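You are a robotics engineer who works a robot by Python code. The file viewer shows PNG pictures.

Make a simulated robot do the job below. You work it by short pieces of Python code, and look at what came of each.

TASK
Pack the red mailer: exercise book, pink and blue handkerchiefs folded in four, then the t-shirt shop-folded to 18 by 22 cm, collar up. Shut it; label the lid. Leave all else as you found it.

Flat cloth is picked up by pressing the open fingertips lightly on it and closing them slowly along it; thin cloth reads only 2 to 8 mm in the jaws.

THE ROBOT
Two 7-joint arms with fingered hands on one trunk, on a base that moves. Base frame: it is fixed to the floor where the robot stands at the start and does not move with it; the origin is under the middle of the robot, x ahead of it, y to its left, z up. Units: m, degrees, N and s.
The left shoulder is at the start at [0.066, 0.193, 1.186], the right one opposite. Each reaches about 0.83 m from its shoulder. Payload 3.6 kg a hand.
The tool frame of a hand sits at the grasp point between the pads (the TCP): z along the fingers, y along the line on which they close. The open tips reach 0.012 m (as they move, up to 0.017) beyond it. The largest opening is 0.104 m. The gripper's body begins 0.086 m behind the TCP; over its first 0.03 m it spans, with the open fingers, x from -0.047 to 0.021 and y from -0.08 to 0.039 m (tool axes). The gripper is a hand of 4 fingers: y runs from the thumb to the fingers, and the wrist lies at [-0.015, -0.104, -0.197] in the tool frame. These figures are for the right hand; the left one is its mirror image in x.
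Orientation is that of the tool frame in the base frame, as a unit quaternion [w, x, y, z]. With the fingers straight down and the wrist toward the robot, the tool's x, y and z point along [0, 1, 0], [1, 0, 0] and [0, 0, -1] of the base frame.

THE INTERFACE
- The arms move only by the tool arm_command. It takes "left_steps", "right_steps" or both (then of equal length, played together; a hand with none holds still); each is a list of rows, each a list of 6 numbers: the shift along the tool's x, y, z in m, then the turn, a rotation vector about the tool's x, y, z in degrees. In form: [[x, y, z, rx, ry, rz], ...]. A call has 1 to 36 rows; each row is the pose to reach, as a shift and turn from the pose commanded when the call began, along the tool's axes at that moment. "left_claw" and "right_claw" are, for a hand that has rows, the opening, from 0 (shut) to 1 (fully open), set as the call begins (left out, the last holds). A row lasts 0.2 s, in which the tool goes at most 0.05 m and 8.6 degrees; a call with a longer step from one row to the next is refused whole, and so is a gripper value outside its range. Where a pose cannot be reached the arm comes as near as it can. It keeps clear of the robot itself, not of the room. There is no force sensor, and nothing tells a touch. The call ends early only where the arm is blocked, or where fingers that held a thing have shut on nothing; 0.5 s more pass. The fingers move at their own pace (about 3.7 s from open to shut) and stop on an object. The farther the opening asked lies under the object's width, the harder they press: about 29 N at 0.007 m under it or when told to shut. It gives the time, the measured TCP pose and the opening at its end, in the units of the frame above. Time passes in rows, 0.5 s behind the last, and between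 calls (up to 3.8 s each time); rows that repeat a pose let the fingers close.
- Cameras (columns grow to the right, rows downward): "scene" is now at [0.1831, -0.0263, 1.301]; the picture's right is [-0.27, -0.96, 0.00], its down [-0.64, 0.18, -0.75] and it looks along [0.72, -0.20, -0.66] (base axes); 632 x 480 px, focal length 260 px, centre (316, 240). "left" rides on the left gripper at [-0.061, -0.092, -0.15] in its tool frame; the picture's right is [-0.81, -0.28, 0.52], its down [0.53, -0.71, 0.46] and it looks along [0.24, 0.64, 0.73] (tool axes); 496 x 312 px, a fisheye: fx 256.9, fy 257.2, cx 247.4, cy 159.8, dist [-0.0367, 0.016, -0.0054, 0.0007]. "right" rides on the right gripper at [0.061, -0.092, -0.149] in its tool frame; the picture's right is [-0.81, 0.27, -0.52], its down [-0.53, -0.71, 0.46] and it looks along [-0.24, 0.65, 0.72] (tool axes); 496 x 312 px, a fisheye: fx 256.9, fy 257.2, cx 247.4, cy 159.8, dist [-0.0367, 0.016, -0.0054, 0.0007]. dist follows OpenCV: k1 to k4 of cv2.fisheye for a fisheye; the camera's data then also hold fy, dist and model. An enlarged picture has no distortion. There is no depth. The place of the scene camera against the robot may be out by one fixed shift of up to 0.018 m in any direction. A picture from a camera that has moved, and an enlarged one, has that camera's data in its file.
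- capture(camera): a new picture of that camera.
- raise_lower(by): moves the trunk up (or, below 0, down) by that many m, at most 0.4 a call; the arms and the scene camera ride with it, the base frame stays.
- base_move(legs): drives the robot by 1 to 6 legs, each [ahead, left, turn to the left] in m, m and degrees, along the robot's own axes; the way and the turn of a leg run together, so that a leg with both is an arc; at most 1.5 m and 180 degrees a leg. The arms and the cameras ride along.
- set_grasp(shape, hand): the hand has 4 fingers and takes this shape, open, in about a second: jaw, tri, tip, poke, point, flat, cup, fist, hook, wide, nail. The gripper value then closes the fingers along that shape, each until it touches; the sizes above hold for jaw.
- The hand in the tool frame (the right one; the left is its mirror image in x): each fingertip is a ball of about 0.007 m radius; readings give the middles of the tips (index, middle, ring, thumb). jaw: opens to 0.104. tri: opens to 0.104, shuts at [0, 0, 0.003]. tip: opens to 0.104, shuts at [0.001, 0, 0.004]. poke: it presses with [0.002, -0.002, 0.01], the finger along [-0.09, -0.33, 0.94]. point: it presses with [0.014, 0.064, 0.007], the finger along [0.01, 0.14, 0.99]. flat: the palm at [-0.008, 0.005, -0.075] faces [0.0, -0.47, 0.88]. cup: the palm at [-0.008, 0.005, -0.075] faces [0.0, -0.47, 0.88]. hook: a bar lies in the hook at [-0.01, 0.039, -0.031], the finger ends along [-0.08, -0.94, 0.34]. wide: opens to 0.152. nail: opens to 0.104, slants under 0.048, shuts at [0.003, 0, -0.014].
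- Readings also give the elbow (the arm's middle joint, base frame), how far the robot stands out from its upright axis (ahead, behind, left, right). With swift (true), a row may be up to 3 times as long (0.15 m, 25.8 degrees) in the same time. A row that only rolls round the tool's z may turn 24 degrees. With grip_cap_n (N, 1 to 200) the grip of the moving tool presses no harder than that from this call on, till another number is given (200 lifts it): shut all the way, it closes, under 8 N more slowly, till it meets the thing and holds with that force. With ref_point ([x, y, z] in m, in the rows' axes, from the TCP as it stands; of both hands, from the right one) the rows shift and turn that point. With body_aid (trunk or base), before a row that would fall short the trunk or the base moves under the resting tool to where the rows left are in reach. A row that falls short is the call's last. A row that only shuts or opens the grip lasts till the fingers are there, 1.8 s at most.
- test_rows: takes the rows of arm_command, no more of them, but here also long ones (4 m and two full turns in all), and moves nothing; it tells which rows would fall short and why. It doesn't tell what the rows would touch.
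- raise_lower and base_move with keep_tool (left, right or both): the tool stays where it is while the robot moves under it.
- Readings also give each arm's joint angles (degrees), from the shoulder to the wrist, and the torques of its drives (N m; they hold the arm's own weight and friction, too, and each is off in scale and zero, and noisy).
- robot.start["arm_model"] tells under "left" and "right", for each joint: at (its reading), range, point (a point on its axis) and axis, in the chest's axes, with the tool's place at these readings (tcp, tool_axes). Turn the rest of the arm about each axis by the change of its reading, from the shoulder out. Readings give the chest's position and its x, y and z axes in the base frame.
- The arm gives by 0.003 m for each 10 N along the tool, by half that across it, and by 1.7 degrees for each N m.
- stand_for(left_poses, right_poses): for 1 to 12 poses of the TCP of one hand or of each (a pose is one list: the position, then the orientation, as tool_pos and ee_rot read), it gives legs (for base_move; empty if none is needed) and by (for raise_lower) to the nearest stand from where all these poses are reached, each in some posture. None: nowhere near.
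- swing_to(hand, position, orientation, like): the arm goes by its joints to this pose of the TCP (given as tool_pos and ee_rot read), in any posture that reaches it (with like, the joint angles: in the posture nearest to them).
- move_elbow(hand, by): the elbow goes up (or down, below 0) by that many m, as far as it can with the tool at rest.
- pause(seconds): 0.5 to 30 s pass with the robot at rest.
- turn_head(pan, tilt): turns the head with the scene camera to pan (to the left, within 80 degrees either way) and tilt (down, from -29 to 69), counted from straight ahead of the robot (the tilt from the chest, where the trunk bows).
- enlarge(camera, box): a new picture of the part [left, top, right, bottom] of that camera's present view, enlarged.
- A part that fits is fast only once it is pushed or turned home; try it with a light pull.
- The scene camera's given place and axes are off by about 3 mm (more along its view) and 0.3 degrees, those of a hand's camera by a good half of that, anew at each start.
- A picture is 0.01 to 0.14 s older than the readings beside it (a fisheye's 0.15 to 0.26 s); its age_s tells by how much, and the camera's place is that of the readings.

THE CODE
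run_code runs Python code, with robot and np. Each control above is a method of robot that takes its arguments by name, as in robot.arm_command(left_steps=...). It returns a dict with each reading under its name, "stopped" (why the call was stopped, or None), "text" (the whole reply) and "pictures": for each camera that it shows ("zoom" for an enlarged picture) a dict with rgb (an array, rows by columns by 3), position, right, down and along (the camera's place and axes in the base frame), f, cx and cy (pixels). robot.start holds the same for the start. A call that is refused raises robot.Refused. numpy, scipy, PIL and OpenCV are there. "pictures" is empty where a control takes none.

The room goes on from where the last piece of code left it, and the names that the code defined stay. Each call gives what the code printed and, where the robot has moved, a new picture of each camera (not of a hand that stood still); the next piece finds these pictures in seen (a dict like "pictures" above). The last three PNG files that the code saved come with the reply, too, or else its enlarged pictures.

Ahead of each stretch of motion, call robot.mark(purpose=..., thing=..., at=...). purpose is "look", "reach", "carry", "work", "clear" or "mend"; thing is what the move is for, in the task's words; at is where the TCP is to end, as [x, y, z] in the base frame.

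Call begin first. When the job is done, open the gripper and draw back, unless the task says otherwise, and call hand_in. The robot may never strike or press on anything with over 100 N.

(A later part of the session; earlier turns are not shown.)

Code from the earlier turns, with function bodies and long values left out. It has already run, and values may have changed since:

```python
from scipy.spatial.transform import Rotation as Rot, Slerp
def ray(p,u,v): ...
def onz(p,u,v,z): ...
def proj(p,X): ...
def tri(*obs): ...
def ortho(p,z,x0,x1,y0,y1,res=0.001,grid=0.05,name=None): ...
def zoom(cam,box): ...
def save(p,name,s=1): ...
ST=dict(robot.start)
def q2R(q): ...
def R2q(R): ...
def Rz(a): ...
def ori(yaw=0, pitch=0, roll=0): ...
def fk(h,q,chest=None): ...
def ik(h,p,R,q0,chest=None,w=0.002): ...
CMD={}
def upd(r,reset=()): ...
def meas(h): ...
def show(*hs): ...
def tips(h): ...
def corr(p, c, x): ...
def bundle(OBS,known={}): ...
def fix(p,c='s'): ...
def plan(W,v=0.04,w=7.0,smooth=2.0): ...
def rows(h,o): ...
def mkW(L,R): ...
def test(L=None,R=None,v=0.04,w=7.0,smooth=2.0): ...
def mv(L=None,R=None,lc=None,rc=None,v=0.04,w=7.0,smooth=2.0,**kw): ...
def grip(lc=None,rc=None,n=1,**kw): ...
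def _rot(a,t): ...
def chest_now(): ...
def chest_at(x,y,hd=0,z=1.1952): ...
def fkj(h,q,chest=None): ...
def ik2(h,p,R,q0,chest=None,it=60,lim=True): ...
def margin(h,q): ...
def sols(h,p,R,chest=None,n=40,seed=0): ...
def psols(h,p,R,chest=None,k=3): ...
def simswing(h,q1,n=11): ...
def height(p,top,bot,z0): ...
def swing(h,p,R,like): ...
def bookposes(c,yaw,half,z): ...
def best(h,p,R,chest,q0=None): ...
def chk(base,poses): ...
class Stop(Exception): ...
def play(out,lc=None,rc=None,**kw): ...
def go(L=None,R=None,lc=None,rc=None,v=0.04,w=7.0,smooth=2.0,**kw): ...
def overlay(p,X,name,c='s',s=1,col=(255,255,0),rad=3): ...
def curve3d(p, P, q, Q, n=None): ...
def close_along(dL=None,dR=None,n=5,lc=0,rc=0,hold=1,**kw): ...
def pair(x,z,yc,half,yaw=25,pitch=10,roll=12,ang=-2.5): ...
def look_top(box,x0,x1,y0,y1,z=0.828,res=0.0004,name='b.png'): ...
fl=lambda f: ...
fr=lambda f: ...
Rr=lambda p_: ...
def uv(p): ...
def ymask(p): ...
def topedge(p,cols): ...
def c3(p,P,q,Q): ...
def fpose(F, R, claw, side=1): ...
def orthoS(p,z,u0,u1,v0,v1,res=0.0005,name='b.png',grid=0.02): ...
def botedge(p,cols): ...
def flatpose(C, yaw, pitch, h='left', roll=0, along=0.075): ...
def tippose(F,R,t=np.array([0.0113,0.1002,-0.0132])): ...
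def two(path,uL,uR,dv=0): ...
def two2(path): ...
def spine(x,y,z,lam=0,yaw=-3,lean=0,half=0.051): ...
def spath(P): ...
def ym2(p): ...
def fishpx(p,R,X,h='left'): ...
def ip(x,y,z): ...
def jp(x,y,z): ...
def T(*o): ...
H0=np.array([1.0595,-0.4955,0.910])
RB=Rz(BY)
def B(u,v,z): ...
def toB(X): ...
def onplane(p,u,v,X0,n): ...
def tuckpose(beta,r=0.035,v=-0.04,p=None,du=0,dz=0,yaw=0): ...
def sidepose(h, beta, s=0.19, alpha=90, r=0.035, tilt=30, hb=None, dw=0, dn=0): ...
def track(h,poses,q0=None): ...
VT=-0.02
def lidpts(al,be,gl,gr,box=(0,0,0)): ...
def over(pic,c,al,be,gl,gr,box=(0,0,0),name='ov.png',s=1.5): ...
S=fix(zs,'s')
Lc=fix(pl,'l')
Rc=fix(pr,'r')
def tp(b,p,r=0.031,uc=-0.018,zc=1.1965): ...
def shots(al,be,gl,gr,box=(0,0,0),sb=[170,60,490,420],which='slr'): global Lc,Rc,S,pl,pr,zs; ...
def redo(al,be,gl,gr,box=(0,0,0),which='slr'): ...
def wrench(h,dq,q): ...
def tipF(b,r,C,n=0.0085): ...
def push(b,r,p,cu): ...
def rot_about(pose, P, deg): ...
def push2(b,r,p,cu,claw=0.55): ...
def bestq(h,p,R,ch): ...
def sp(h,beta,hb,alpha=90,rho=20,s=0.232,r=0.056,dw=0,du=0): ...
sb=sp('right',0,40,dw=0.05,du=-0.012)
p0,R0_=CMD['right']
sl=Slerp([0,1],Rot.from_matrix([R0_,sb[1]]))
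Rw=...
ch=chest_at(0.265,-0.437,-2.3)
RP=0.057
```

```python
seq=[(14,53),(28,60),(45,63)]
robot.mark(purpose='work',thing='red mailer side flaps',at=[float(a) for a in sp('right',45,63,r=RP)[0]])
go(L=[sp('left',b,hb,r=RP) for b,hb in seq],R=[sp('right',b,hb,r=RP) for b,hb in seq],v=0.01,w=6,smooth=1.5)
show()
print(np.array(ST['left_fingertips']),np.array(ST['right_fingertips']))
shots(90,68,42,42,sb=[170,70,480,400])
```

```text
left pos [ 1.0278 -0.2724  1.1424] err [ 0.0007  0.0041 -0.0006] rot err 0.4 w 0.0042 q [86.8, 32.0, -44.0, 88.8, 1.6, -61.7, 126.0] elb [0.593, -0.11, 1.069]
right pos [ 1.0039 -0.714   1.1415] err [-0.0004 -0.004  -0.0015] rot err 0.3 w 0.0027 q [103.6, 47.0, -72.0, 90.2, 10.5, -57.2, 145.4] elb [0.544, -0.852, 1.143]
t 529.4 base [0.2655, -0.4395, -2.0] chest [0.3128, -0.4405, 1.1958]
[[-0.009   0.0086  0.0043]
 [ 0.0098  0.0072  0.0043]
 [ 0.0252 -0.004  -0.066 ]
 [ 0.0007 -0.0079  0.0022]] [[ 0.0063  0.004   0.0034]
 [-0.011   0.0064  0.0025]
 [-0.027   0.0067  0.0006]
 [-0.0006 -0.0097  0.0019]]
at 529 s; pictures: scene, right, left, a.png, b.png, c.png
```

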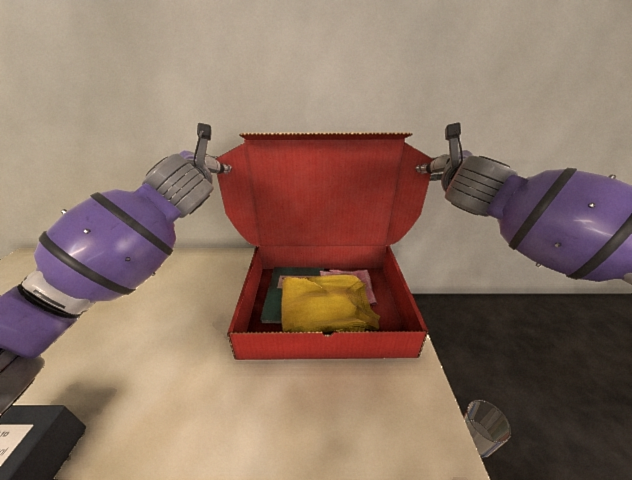

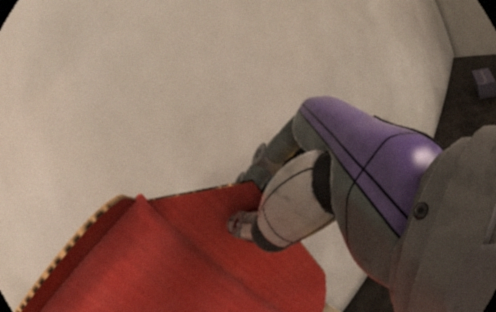

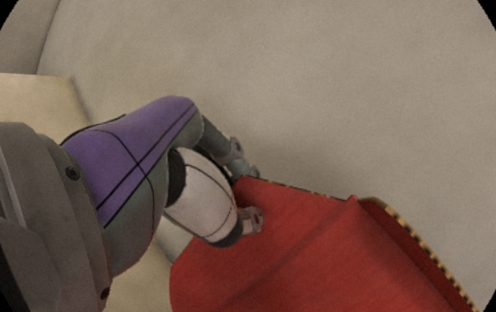

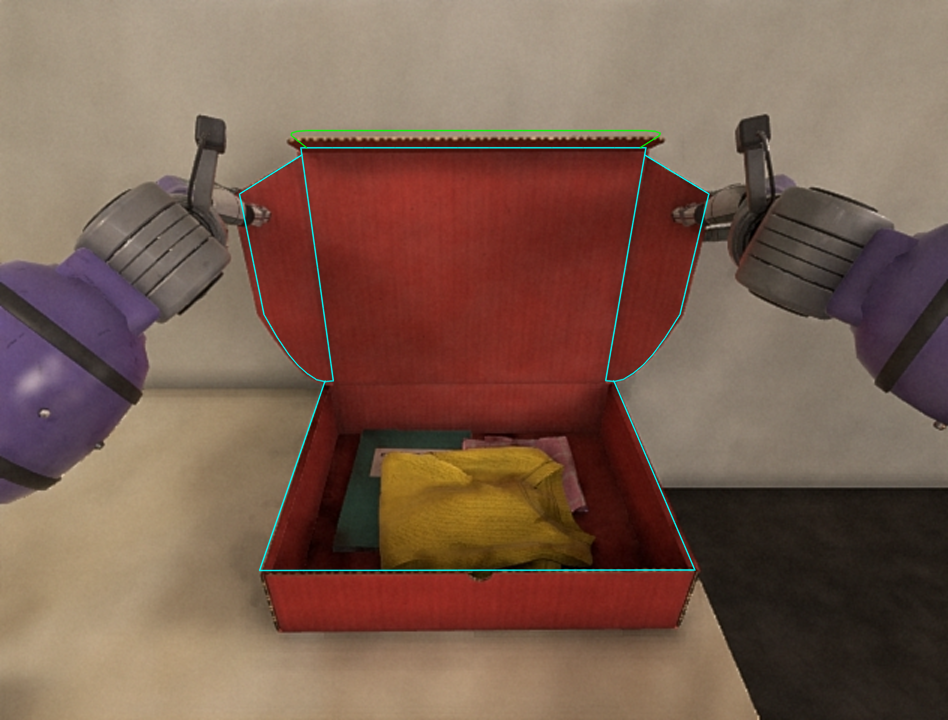

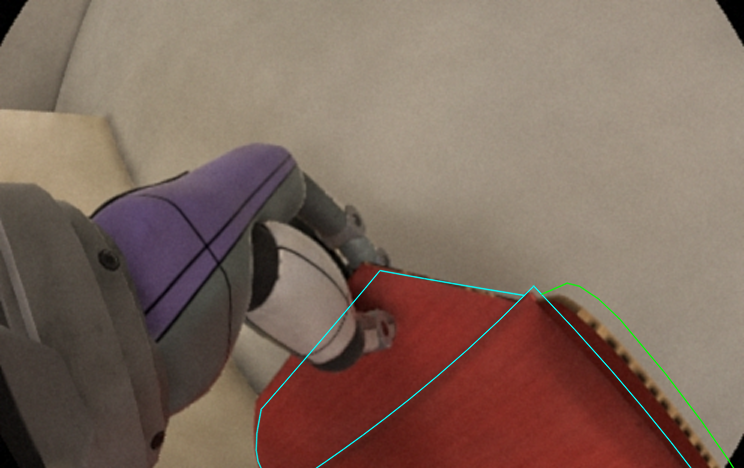

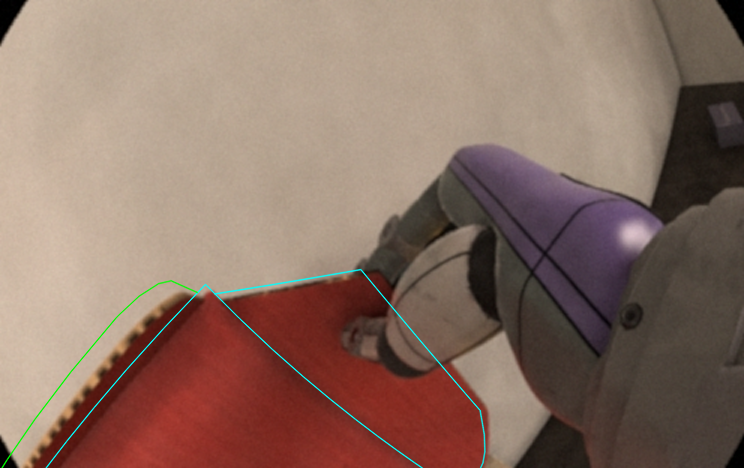

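```python
za=zoom('scene',[215,230,335,370]);zb=zoom('scene',[325,230,445,370]);save(za,'a.png',1.5);save(zb,'b.png',1.5)
print(za['rgb'].shape)
```

```text
(480, 632, 3)
at 529 s; pictures: a.png, b.png
```

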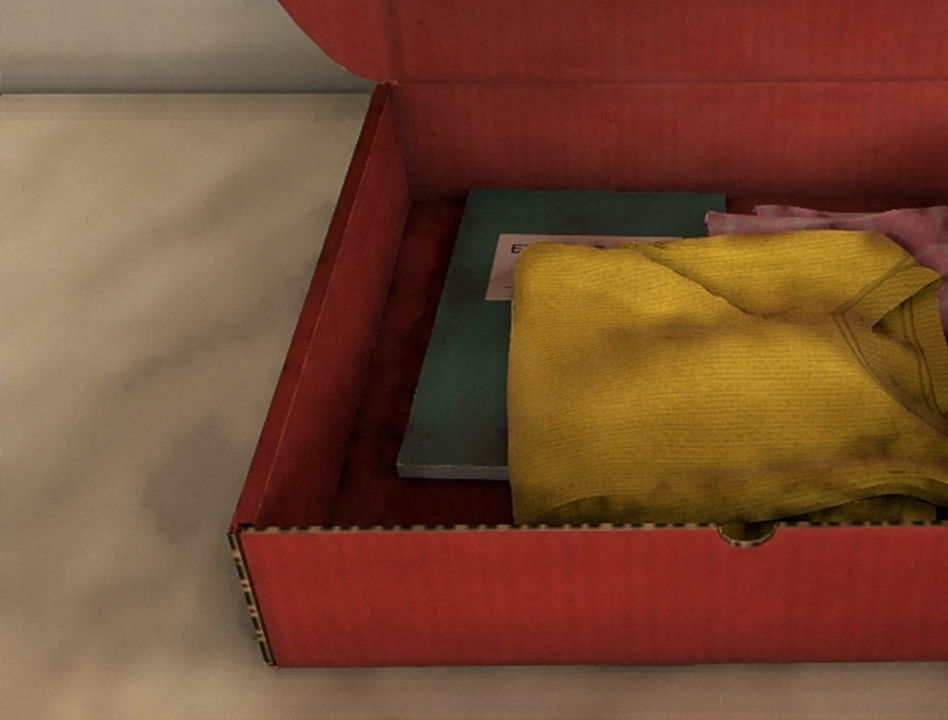

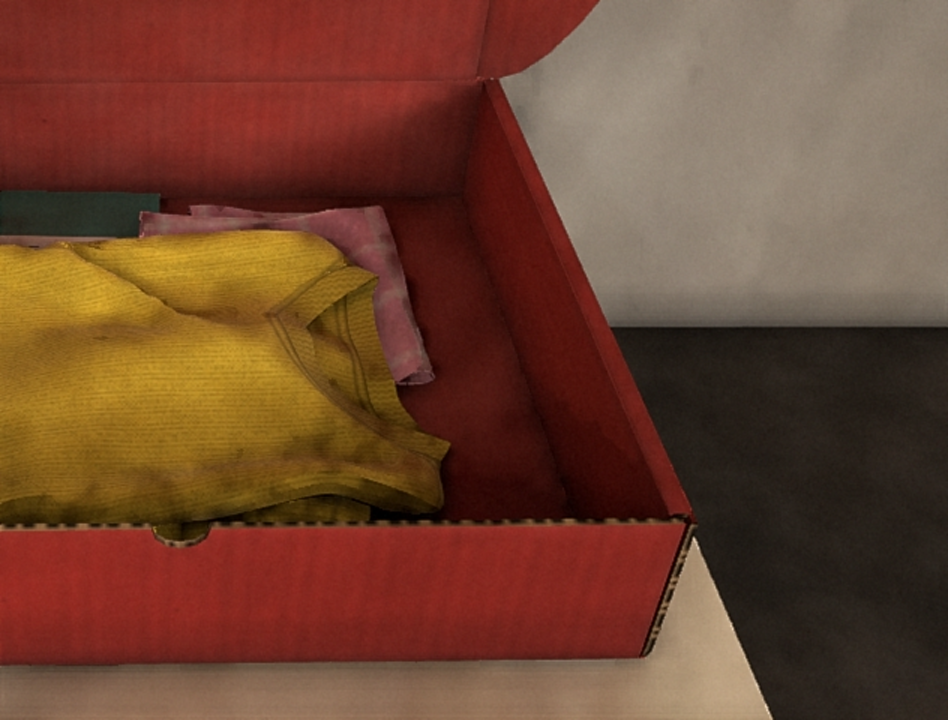

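```python
A=fix(za,'s');Bq=fix(zb,'s')
for nm,p,u,v,z in[('FL top',A,230,530,0.908),('FR top',Bq,697,522,0.908),('FL bot',A,270,667,0.8215),('FR bot',Bq,650,656,0.8215),('BL out',A,377,83,0.908),('BL in',A,392,85,0.908),('BR out',Bq,498,81,0.908),('BR in',Bq,484,82,0.908),('FL in',A,256,522,0.908),('FR in',Bq,672,514,0.908),('notch',A,748,522,0.908),('hinge',A,700,82,0.909)]:
    print(nm,toB(onz(p,u/1.5,v/1.5,z)).round(4))
print('tuck crease L',toB(tri((S,301/1.5,150/1.5),(Lc,533/1.5,293/1.5))[0]).round(4),'R',toB(tri((S,648/1.5,150/1.5),(Rc,208/1.5,292/1.5))[0]).round(4))
print('flap corner L',toB(tri((S,238/1.5,193/1.5),(Lc,362/1.5,264/1.5))[0]).round(4),'R',toB(tri((S,711/1.5,193/1.5),(Rc,379/1.5,272/1.5))[0]).round(4))
for h in('left','right'): print([toB(t).round(4) for t in tips(h)],ST[h+'_joint torques'])
redo(89.5,72,33,33,(-0.005,-0.002,0.7))
```

```text
FL top [-0.2998  0.1851  0.908 ]
FR top [-0.2969 -0.1926  0.908 ]
FL bot [-0.2984  0.1854  0.8215]
FR bot [-0.2942 -0.1949  0.8215]
BL out [-0.0091  0.1874  0.908 ]
BL in [-0.0111  0.1789  0.908 ]
BR out [-0.0076 -0.1892  0.908 ]
BR in [-0.0086 -0.1813  0.908 ]
FL in [-0.2963  0.1765  0.908 ]
FR in [-0.2933 -0.1847  0.908 ]
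notch [-0.2966 -0.0039  0.908 ]
hinge [-0.0098  0.0106  0.909 ]
tuck crease L [-0.0097  0.1746  1.1957] R [-0.0162 -0.1759  1.1964]
flap corner L [-0.0631  0.2313  1.1664] R [-0.0711 -0.2277  1.168 ]
[array([-0.0335,  0.2248,  1.1504]), array([-0.0387,  0.2281,  1.1326]), array([-0.1076,  0.2506,  1.1396]), array([-0.0453,  0.2134,  1.1402])] [17.82, -1.21, 5.01, 4.5, -0.23, 1.48, 0.01]
[array([-0.0378, -0.2217,  1.1467]), array([-0.0417, -0.2284,  1.131 ]), array([-0.0471, -0.2333,  1.1167]), array([-0.0471, -0.2119,  1.1393])] [17.31, -2.26, 7.38, 3.32, -0.61, 1.45, 0.09]
at 529 s; pictures: a.png, b.png, c.png
```

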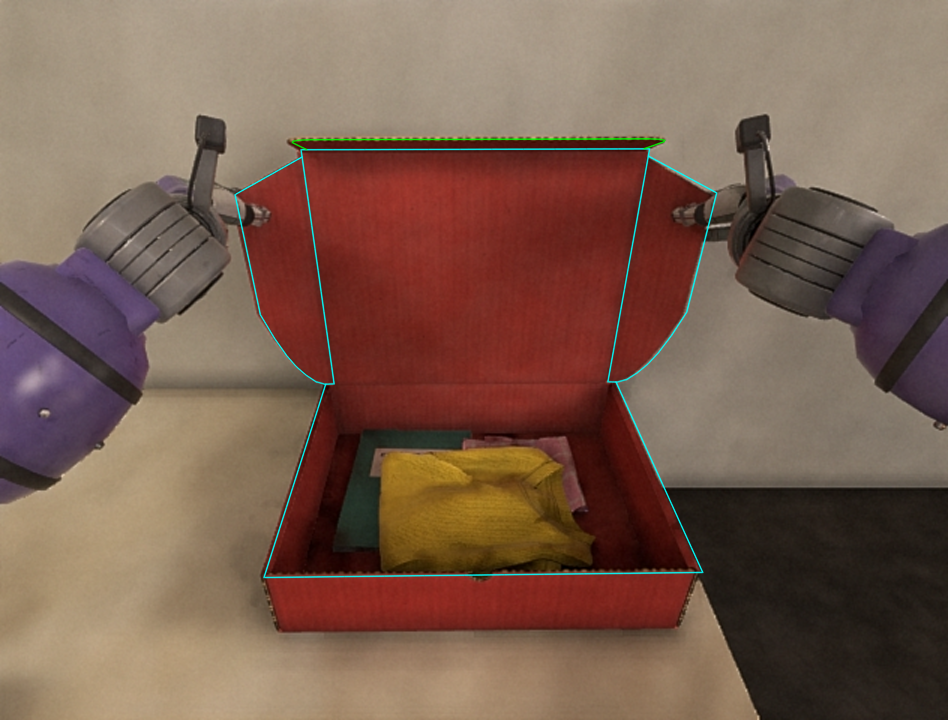

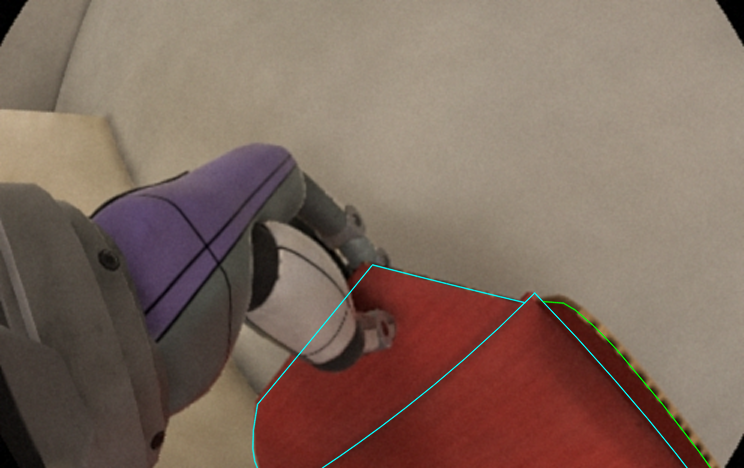

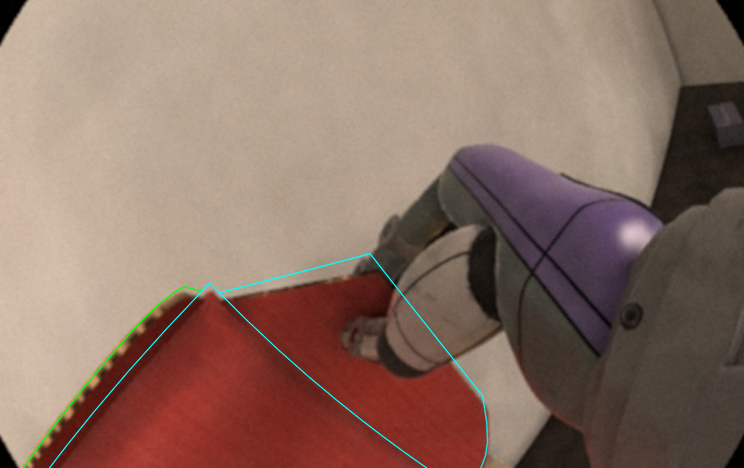

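```python
H0=H0+RB@np.array([-0.006,-0.001,0]);BY=-2.6;RB=Rz(BY)
SP=0.2305
seq=[(60,64),(78,65),(97,66)]
robot.mark(purpose='work',thing='red mailer side flaps',at=[float(a) for a in sp('right',97,66,r=RP,s=SP)[0]])
go(L=[sp('left',b,hb,r=RP-0.001,s=SP) for b,hb in seq],R=[sp('right',b,hb,r=RP-0.002,s=SP) for b,hb in seq],v=0.009,w=6,smooth=1.5)
show()
for h in('left','right'): print([toB(t).round(4) for t in tips(h)])
shots(90,72,92,92,sb=[200,90,450,380])
```

```text
left pos [ 1.0025 -0.3177  1.1408] err [ 0.0004  0.0061 -0.0006] rot err 1.0 w 0.0049 q [86.6, 23.6, -41.1, 92.6, 1.4, -78.9, 136.4] elb [0.607, -0.152, 1.059]
right pos [ 0.9872 -0.6705  1.1415] err [-0.0004 -0.0071  0.0001] rot err 1.3 w 0.0029 q [103.6, 41.6, -68.4, 94.2, 17.3, -72.0, 155.0] elb [0.563, -0.83, 1.141]
t 531.5 base [0.2655, -0.4395, -2.0] chest [0.3126, -0.4407, 1.1959]
[array([-0.05  ,  0.1815,  1.1459]), array([-0.0554,  0.18  ,  1.1304]), array([-0.1264,  0.1974,  1.1373]), array([-0.0601,  0.1662,  1.1445])]
[array([-0.0509, -0.1812,  1.145 ]), array([-0.0574, -0.1825,  1.1294]), array([-0.0651, -0.1812,  1.1142]), array([-0.0592, -0.1668,  1.1442])]
at 531 s; pictures: scene, right, left, a.png, b.png, c.png
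```

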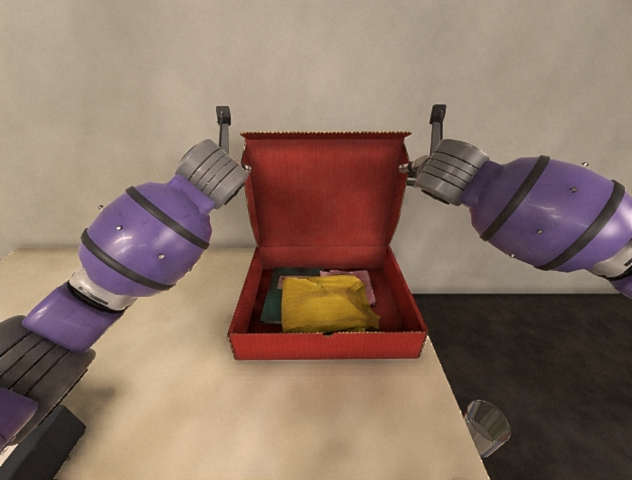

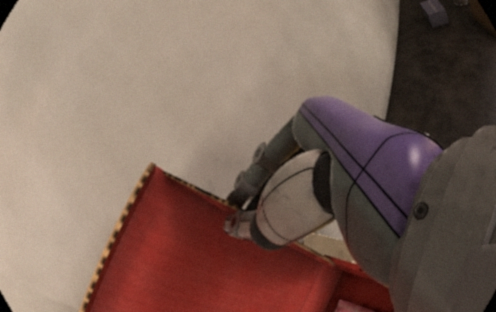

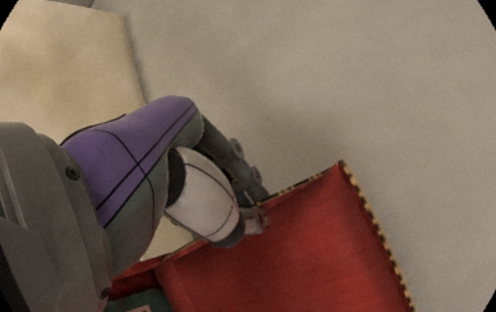

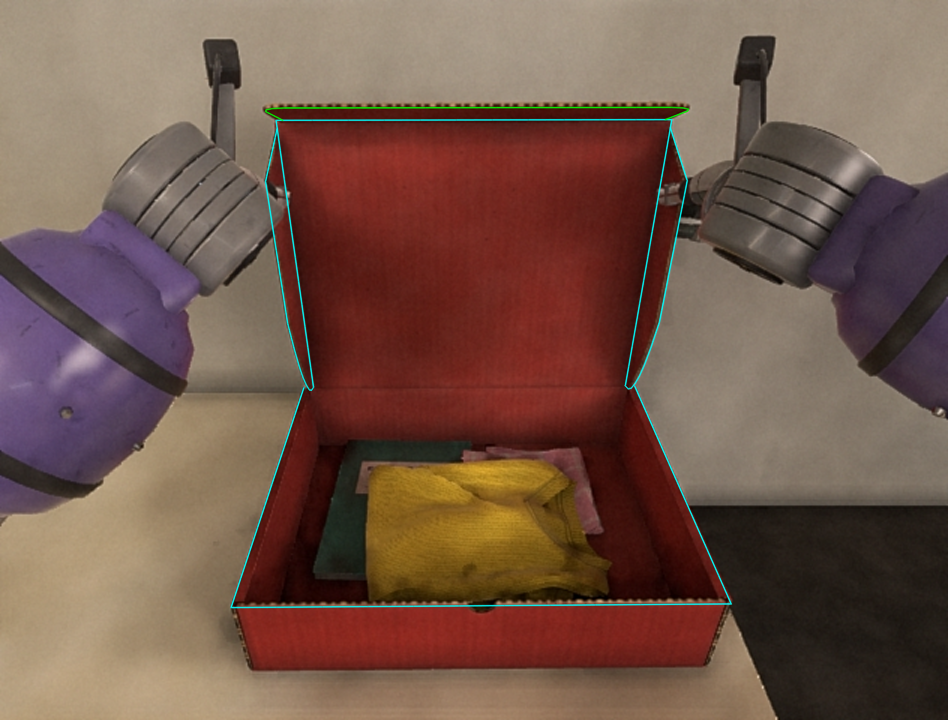

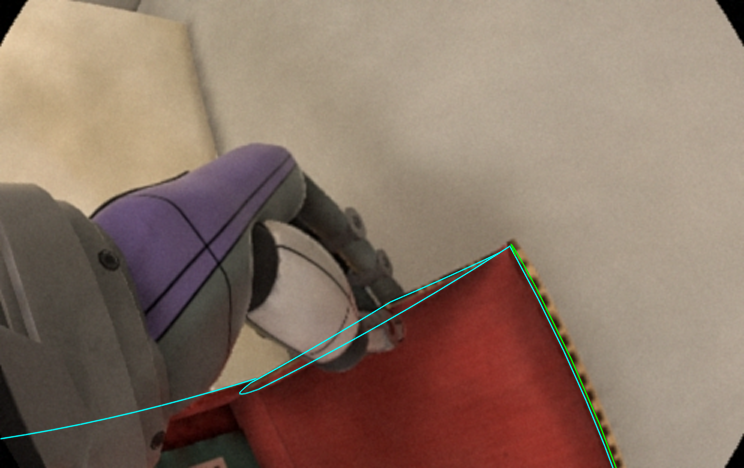

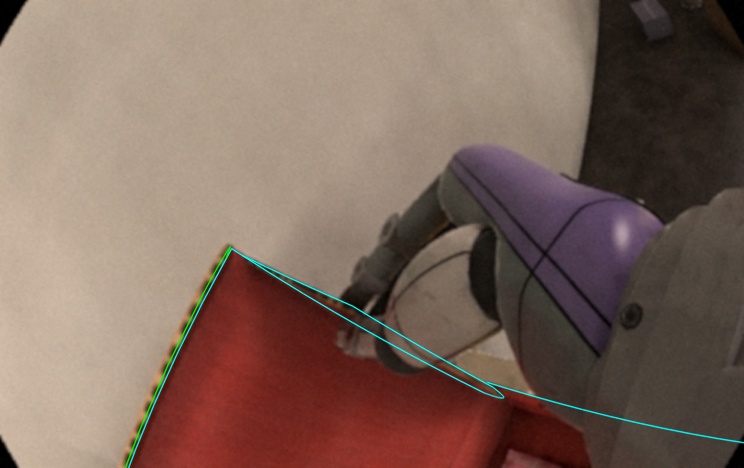

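```python
low=[(82,66,21),(72,65,25),(60,64,33),(48,62,42),(38,60,49)]
LW=[sp('left',100,hb,a,rho,r=0.0555,s=0.2315) for a,hb,rho in low];RW=[sp('right',100,hb,a,rho,r=0.055,s=0.2315) for a,hb,rho in low]
track('left',LW);track('right',RW)
r=test(L=LW,R=RW,v=0.025,w=5)
```

```text
[ 0.971 -0.325  1.132] m29 [ 79.  27. -42. 103.  -6. -77. 143.] elb [ 0.58 -0.14  1.03] wr [ 0.75 -0.33  1.17]
   [ 0.934 -0.323  1.113] m22 [ 70.  31. -42. 112. -14. -73. 150.] elb [ 0.55 -0.11  1.  ] wr [ 0.71 -0.32  1.12]
   [ 0.895 -0.322  1.083] m14 [ 61.  35. -43. 119. -24. -69. 158.] elb [ 0.51 -0.09  0.98] wr [ 0.67 -0.31  1.08]
   [ 0.862 -0.32   1.045] m5 [ 51.  38. -43. 121. -34. -62. 167.] elb [ 0.47 -0.08  0.96] wr [ 0.64 -0.3   1.03]
   [ 0.842 -0.319  1.008] m0 [ 38.  35. -36. 119. -46. -50. 172.] elb [ 0.42 -0.09  0.93] wr [ 0.62 -0.29  0.98]
   [ 0.956 -0.659  1.132] m7 [ 98.  46. -69. 104.   7. -72. 165.] elb [ 0.54 -0.85  1.12] wr [ 0.74 -0.64  1.17]
   [ 0.919 -0.658  1.113] m0 [ 89.  50. -67. 113.  -5. -72. 172.] elb [ 0.52 -0.86  1.09] wr [ 0.7  -0.64  1.12]
   [ 0.88  -0.656  1.083] m0 [ 69.  50. -54. 120. -19. -69. 172.] elb [ 0.47 -0.86  1.04] wr [ 0.66 -0.64  1.08]
   [ 0.848 -0.654  1.045] m0 [ 48.  47. -40. 122. -31. -59. 172.] elb [ 0.42 -0.85  0.98] wr [ 0.62 -0.65  1.03]
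   [ 0.827 -0.654  1.009] m0 [ 32.  38. -26. 120. -43. -43. 172.] elb [ 0.36 -0.82  0.94] wr [ 0.61 -0.66  0.98]
11 rows: every row is in reach
left fingertips at the last pose, as now bent (base frame): [[0.849, -0.315, 1.016], [0.85, -0.317, 1.0], [0.789, -0.287, 0.975], [0.838, -0.328, 1.011]]
right fingertips at the last pose, as now bent (base frame): [[0.833, -0.657, 1.015], [0.834, -0.657, 0.999], [0.832, -0.654, 0.981], [0.824, -0.644, 1.011]]
at 531 s; pictures: scene
```

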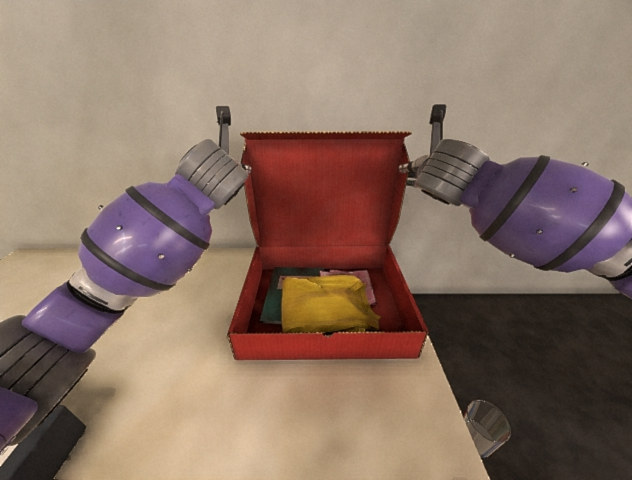

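```python
low=[(82,66,22),(72,65,27),(60,64,36)]
LW=[sp('left',100,hb,a,rho,r=0.0555,s=0.2315) for a,hb,rho in low];RW=[sp('right',100,hb,a,rho,r=0.055,s=0.2315) for a,hb,rho in low]
robot.mark(purpose='work',thing='red mailer lid',at=[float(a) for a in RW[-1][0]])
go(L=LW,R=RW,v=0.022,w=5,smooth=1.5)
show()
for h in('left','right'): print([toB(t).round(4) for t in tips(h)])
shots(60,72,94,94,sb=[200,110,450,380])
```

```text
left pos [ 0.8955 -0.3164  1.0849] err [0.0009 0.0051 0.0021] rot err 1.6 w 0.0061 q [58.3, 30.9, -37.3, 119.3, -21.5, -70.9, 150.7] elb [0.509, -0.11, 0.964]
right pos [ 0.8805 -0.6615  1.0849] err [ 0.0006 -0.0057  0.0019] rot err 1.7 w 0.0049 q [61.7, 45.0, -41.6, 120.7, -15.6, -69.2, 160.7] elb [0.468, -0.846, 1.008]
t 533.6 base [0.2655, -0.4395, -2.0] chest [0.3126, -0.4406, 1.196]
[array([-0.1587,  0.1789,  1.0924]), array([-0.1577,  0.1792,  1.0748]), array([-0.2289,  0.1956,  1.0624]), array([-0.1679,  0.1627,  1.0837])]
[array([-0.1588, -0.177 ,  1.0899]), array([-0.1582, -0.179 ,  1.0728]), array([-0.1637, -0.1751,  1.0562]), array([-0.1679, -0.1609,  1.0838])]
at 534 s; pictures: scene, right, left, a.png, b.png, c.png
```

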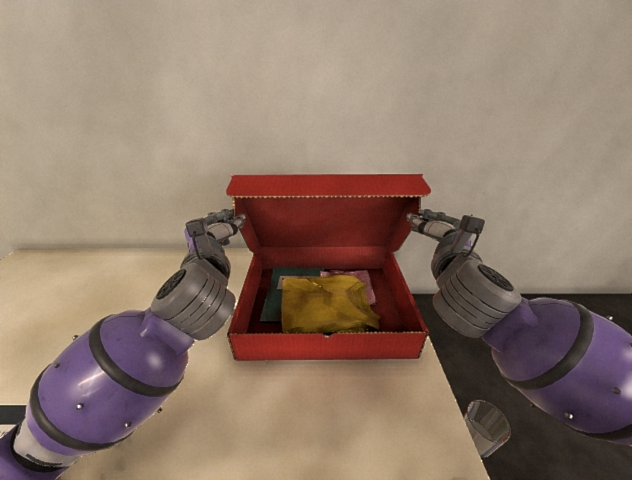

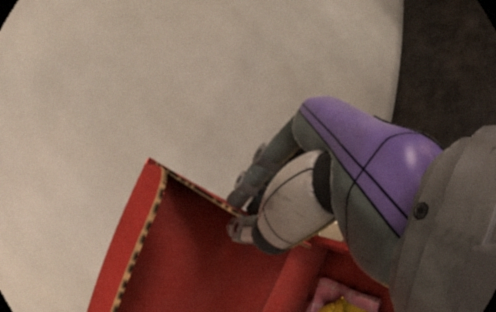

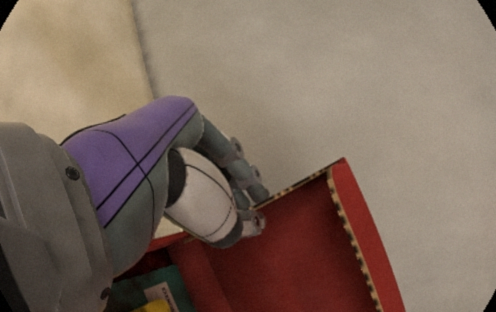

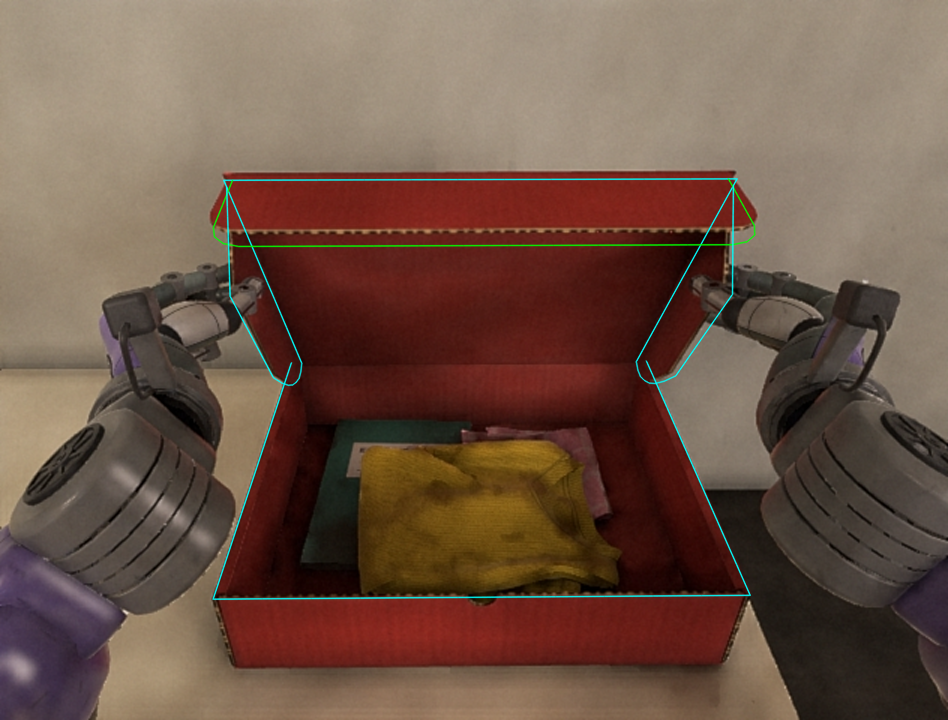

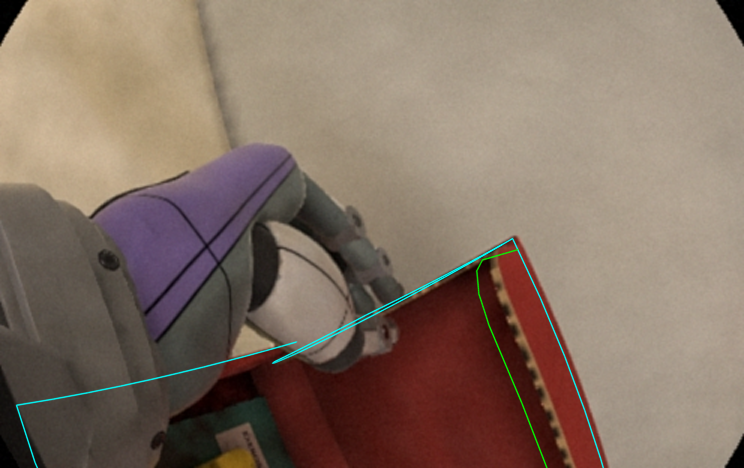

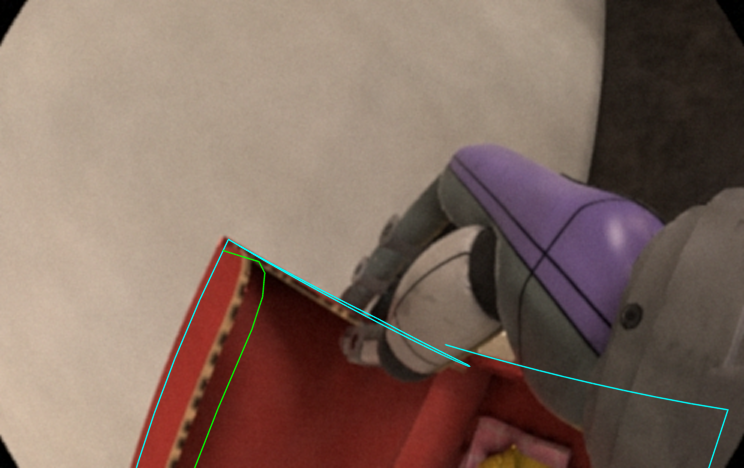

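```python
redo(61,67,95,95,which='s')
za=zoom('scene',[232,215,282,285]);zb=zoom('scene',[372,215,422,285]);save(za,'b.png',1.2);save(zb,'c.png',1.2)
```

```text
at 534 s; pictures: a.png, b.png, c.png
```

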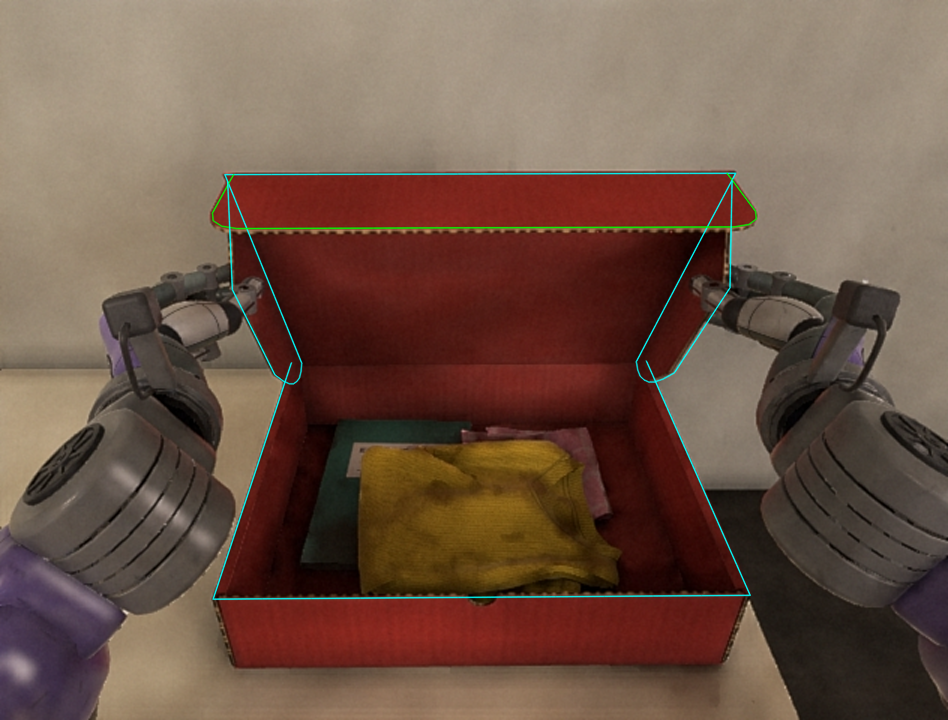

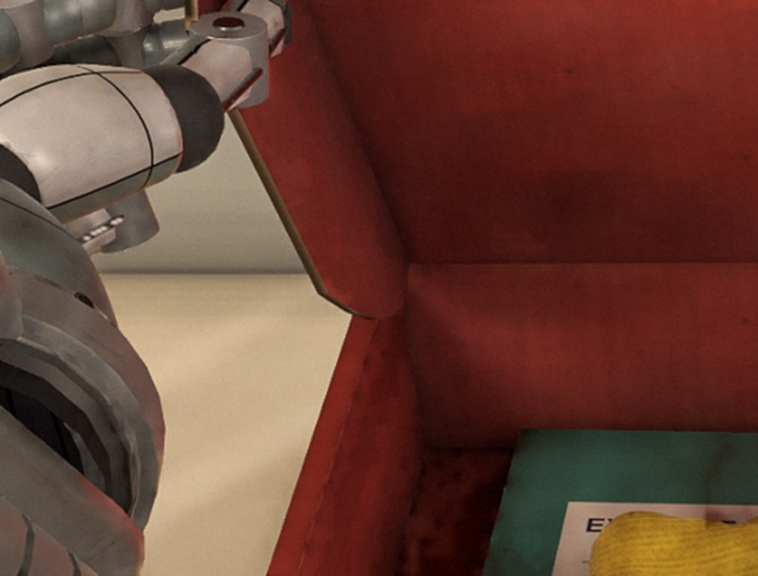

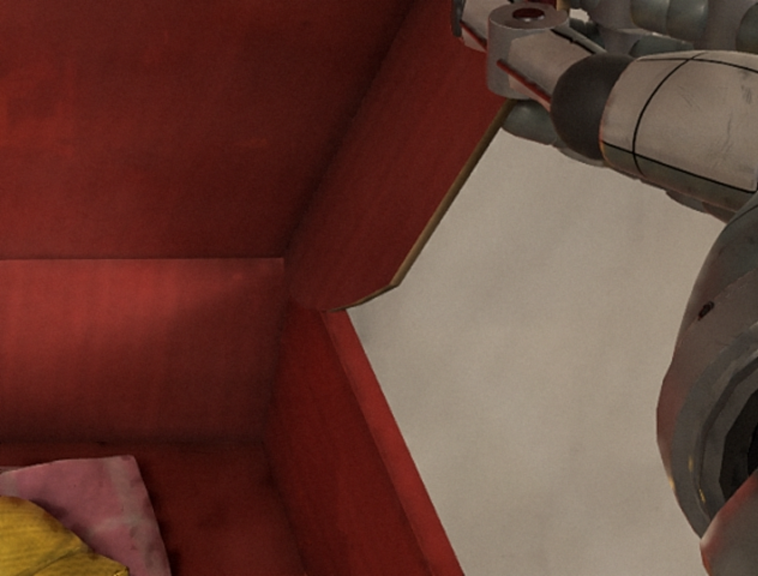

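```python
low=[(50,62,43),(40,60,50),(30,58,57)]
LW=[sp('left',100,hb,a,rho,r=0.0555,s=0.2315) for a,hb,rho in low];RW=[sp('right',100,hb,a,rho,r=0.055,s=0.2315) for a,hb,rho in low]
track('left',LW);track('right',RW)
robot.mark(purpose='work',thing='red mailer lid',at=[float(a) for a in RW[-1][0]])
go(L=LW,R=RW,v=0.02,w=5,smooth=1.5)
show()
for h in('left','right'): print([toB(t).round(4) for t in tips(h)])
shots(31,67,94,94,sb=[200,170,450,380])
```

```text
[ 0.867 -0.32   1.051] m14 [ 49.  34. -37. 122. -28. -63. 158.] elb [ 0.47 -0.09  0.95] wr [ 0.64 -0.3   1.05]
   [ 0.846 -0.319  1.016] m5 [ 41.  36. -37. 121. -38. -53. 167.] elb [ 0.43 -0.08  0.94] wr [ 0.62 -0.29  1.  ]
   [ 0.831 -0.318  0.977] m0 [ 29.  29. -27. 116. -52. -37. 172.] elb [ 0.38 -0.11  0.91] wr [ 0.61 -0.28  0.94]
   [ 0.852 -0.655  1.052] m2 [ 52.  48. -41. 123. -24. -61. 170.] elb [ 0.43 -0.86  1.  ] wr [ 0.63 -0.65  1.05]
   [ 0.831 -0.654  1.016] m0 [ 37.  44. -31. 122. -36. -49. 172.] elb [ 0.38 -0.84  0.96] wr [ 0.61 -0.66  1.  ]
   [ 0.816 -0.653  0.978] m0 [ 24.  31. -18. 116. -48. -30. 172.] elb [ 0.33 -0.79  0.91] wr [ 0.6  -0.67  0.94]
left pos [ 0.8309 -0.3143  0.9782] err [0.0003 0.004  0.0011] rot err 1.7 w 0.0057 q [22.8, 14.1, -14.1, 116.1, -44.3, -25.4, 151.4] elb [0.348, -0.18, 0.881]
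right pos [ 0.8152 -0.6578  0.979 ] err [-0.0004 -0.0045  0.0014] rot err 1.9 w 0.0055 q [21.7, 24.9, -12.7, 116.6, -45.0, -26.7, 162.7] elb [0.322, -0.759, 0.899]
t 535.8 base [0.2655, -0.4395, -2.0] chest [0.3124, -0.4407, 1.1953]
[array([-0.2229,  0.177 ,  0.9872]), array([-0.2192,  0.1769,  0.969 ]), array([-0.2848,  0.2024,  0.9447]), array([-0.2363,  0.1585,  0.9774])]
[array([-0.2243, -0.1767,  0.9856]), array([-0.2207, -0.1775,  0.9696]), array([-0.2269, -0.1716,  0.9513]), array([-0.2368, -0.1587,  0.9793])]
at 536 s; pictures: scene, right, left, a.png, b.png, c.png
```

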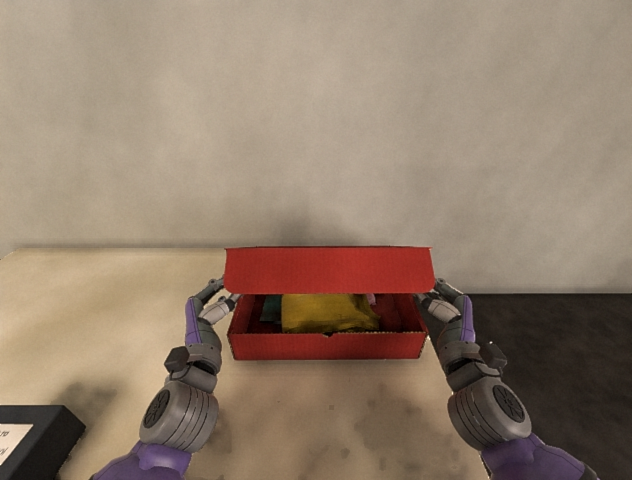

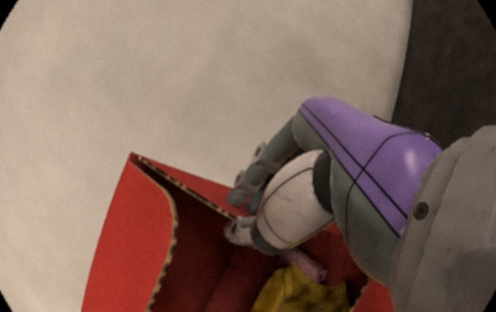

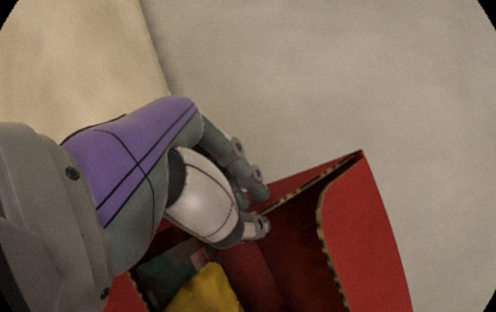

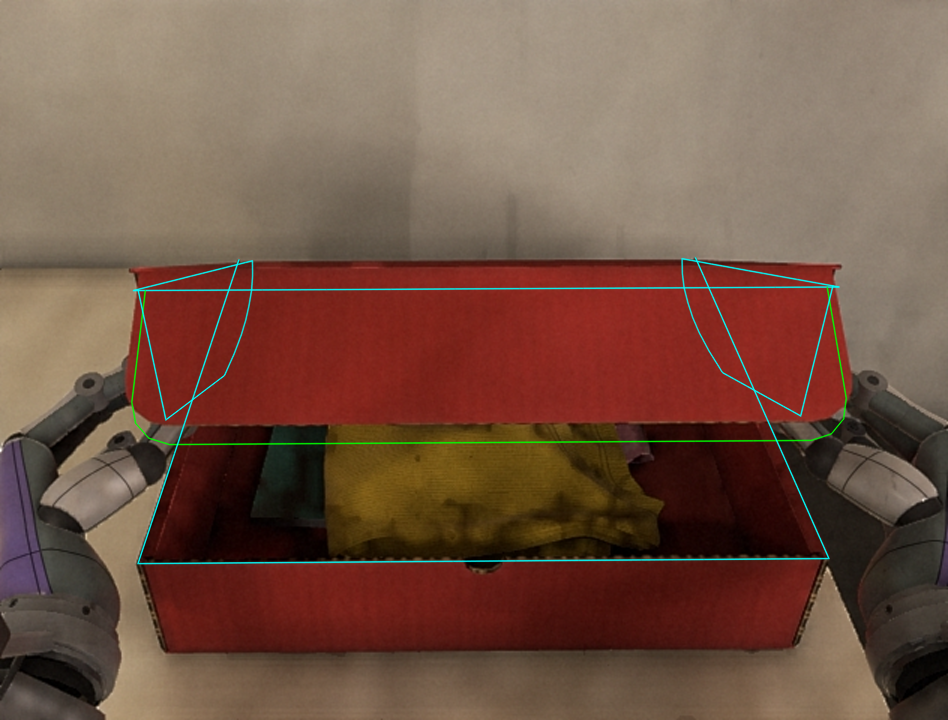

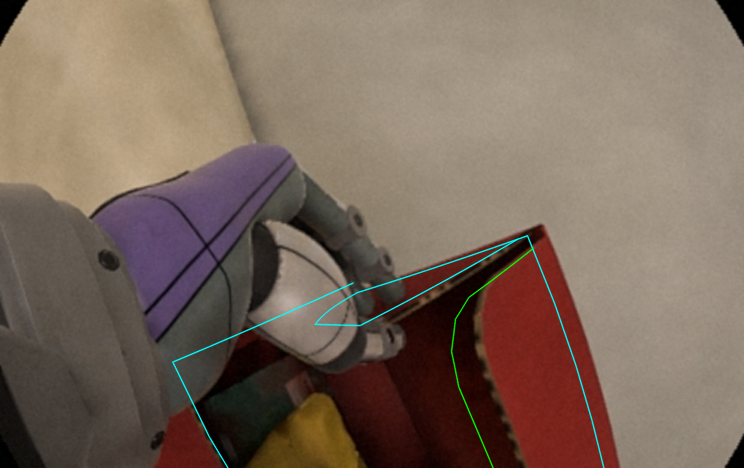

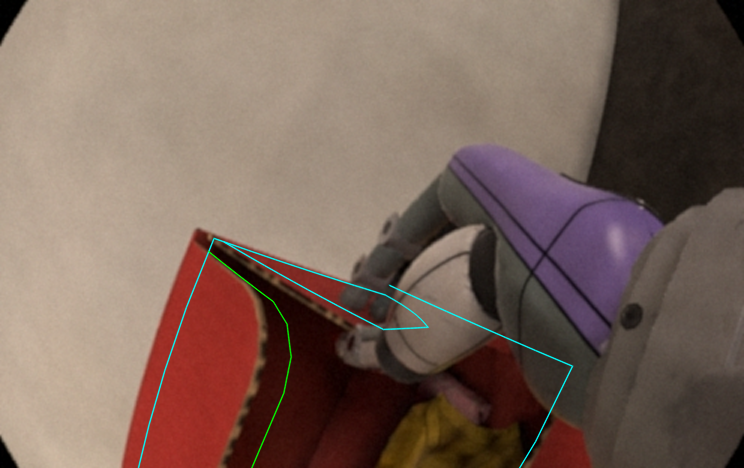

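```python
from scipy.spatial import cKDTree
def hand_spheres(h,c):
    sx=1 if h=='left' else -1;hh=0.052*c+0.007;S_=[]
    def seg(a,b,r0,r1,n=4):
        for t in np.linspace(0,1,n): S_.append((*(np.array(a)*(1-t)+np.array(b)*t),r0*(1-t)+r1*t))
    tri_=ST[h+'_shape'] in('tri',)
    for x in((-0.009,0.009) if tri_ else(-0.006,0.011,0.028)):
        tip=(x,hh,0.004);dip=(x,hh+0.014*(1-c)-0.006*c,-0.012);pip=(x,0.036+0.018*c,-0.036);mcp=(x,0.031,-0.072)
        seg(tip,dip,0.007,0.009);seg(dip,pip,0.009,0.01);seg(pip,mcp,0.01,0.013)
    if tri_: seg((0.024,0.024,-0.036),(0.024,-0.001,-0.038),0.009,0.009);seg((0.026,-0.008,-0.056),(0.026,0.03,-0.07),0.008,0.012)
    ipj=(0,-hh-0.014*(1-c)+0.003*c,-0.018)
    seg((0,-hh,0.003),ipj,0.007,0.009);seg(ipj,(0,-0.040-0.008*c,-0.045),0.009,0.015);seg((0,-0.040-0.008*c,-0.045),(0.002,-0.04,-0.08),0.015,0.02)
    for x in(0.0,0.026):
        seg((x,0.018,-0.09),(x,-0.058,-0.105),0.021,0.022)
    seg((0.013,-0.04,-0.125),(0.015,-0.08,-0.165),0.036,0.04,3);S_.append((0.015,-0.104,-0.197,0.058))
    seg((-0.02,-0.07,-0.15),(-0.066,-0.097,-0.158),0.015,0.024,3)
    S_=np.array(S_);S_[:,0]*=sx;return S_
def fillpoly(P,step=0.005):
    P=np.array(P);c=P.mean(0);out=[]
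    for i in range(len(P)):
        a,b=P[i],P[(i+1)%len(P)];n=int(max(np.linalg.norm(a-b),np.linalg.norm(a-c),np.linalg.norm(b-c))/step)+2
        for t in np.linspace(0,1,n):
            e=a*(1-t)+b*t;out.append(np.linspace(c,e,n))
    return np.concatenate(out)
def obstacles(al,be,g=90):
    d=lidpts(al,be,g,g);O={k_:fillpoly(v) for k_,v in d.items() if k_!='rim'};r_=d['rim'];dn=np.array([0,0,-0.085])
    O['walls']=np.concatenate([fillpoly([r_[i],r_[(i+1)%4],r_[(i+1)%4]+dn,r_[i]+dn]) for i in range(4)])
    O['disp']=np.concatenate([fillpoly([(0.52,-0.07,z),(0.665,-0.07,z),(0.665,0.045,z),(0.52,0.045,z)],0.01) for z in(0.897,0.86)])
    return {k_:cKDTree(v) for k_,v in O.items()}
def clearance(h,poses,claws,O,q0=None,verbose=True):
    q=np.array(ST[h+'_joint angles'] if q0 is None else q0,float);claws=np.broadcast_to(claws,(len(poses),))
    for (p,R),c in zip(poses,claws):
        S_=hand_spheres(h,c);X=p+S_[:,:3]@R.T;rad=S_[:,3]
        q1,P=ik2(h,np.array(p),R,q)
        if q1 is not None:
            q=q1;X=np.vstack([X,np.linspace(P[5],P[3],6)]);rad=np.r_[rad,[0.058]*6]
        res={k_:float((t.query(X)[0]-rad).min()) for k_,t in O.items()}
        on=X[:,0]>0.45;res['table']=float((X[on,2]-rad[on]).min()-0.8215)
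        if verbose: print(toB(p).round(3),' '.join('%s %.0f'%(k_,v*1000) for k_,v in res.items() if v<0.04),'| m',None if q1 is None else (int(margin(h,q).min()),int(np.argmin(margin(h,q)))+1,P[3].round(2)))
    return q
redo(33.3,64,96,96)
clearance('left',[CMD['left']],0,obstacles(33.3,64,96));clearance('right',[CMD['right']],0,obstacles(33.3,64,96));
```

```text
[-0.231  0.168  0.977] fl -7 walls 21 table 28 | m (20, 7, array([ 0.35, -0.17,  0.88]))
[-0.23  -0.168  0.978] tuck 40 fr -6 walls 22 | m (9, 7, array([ 0.32, -0.76,  0.9 ]))
at 536 s; pictures: a.png, b.png, c.png
```

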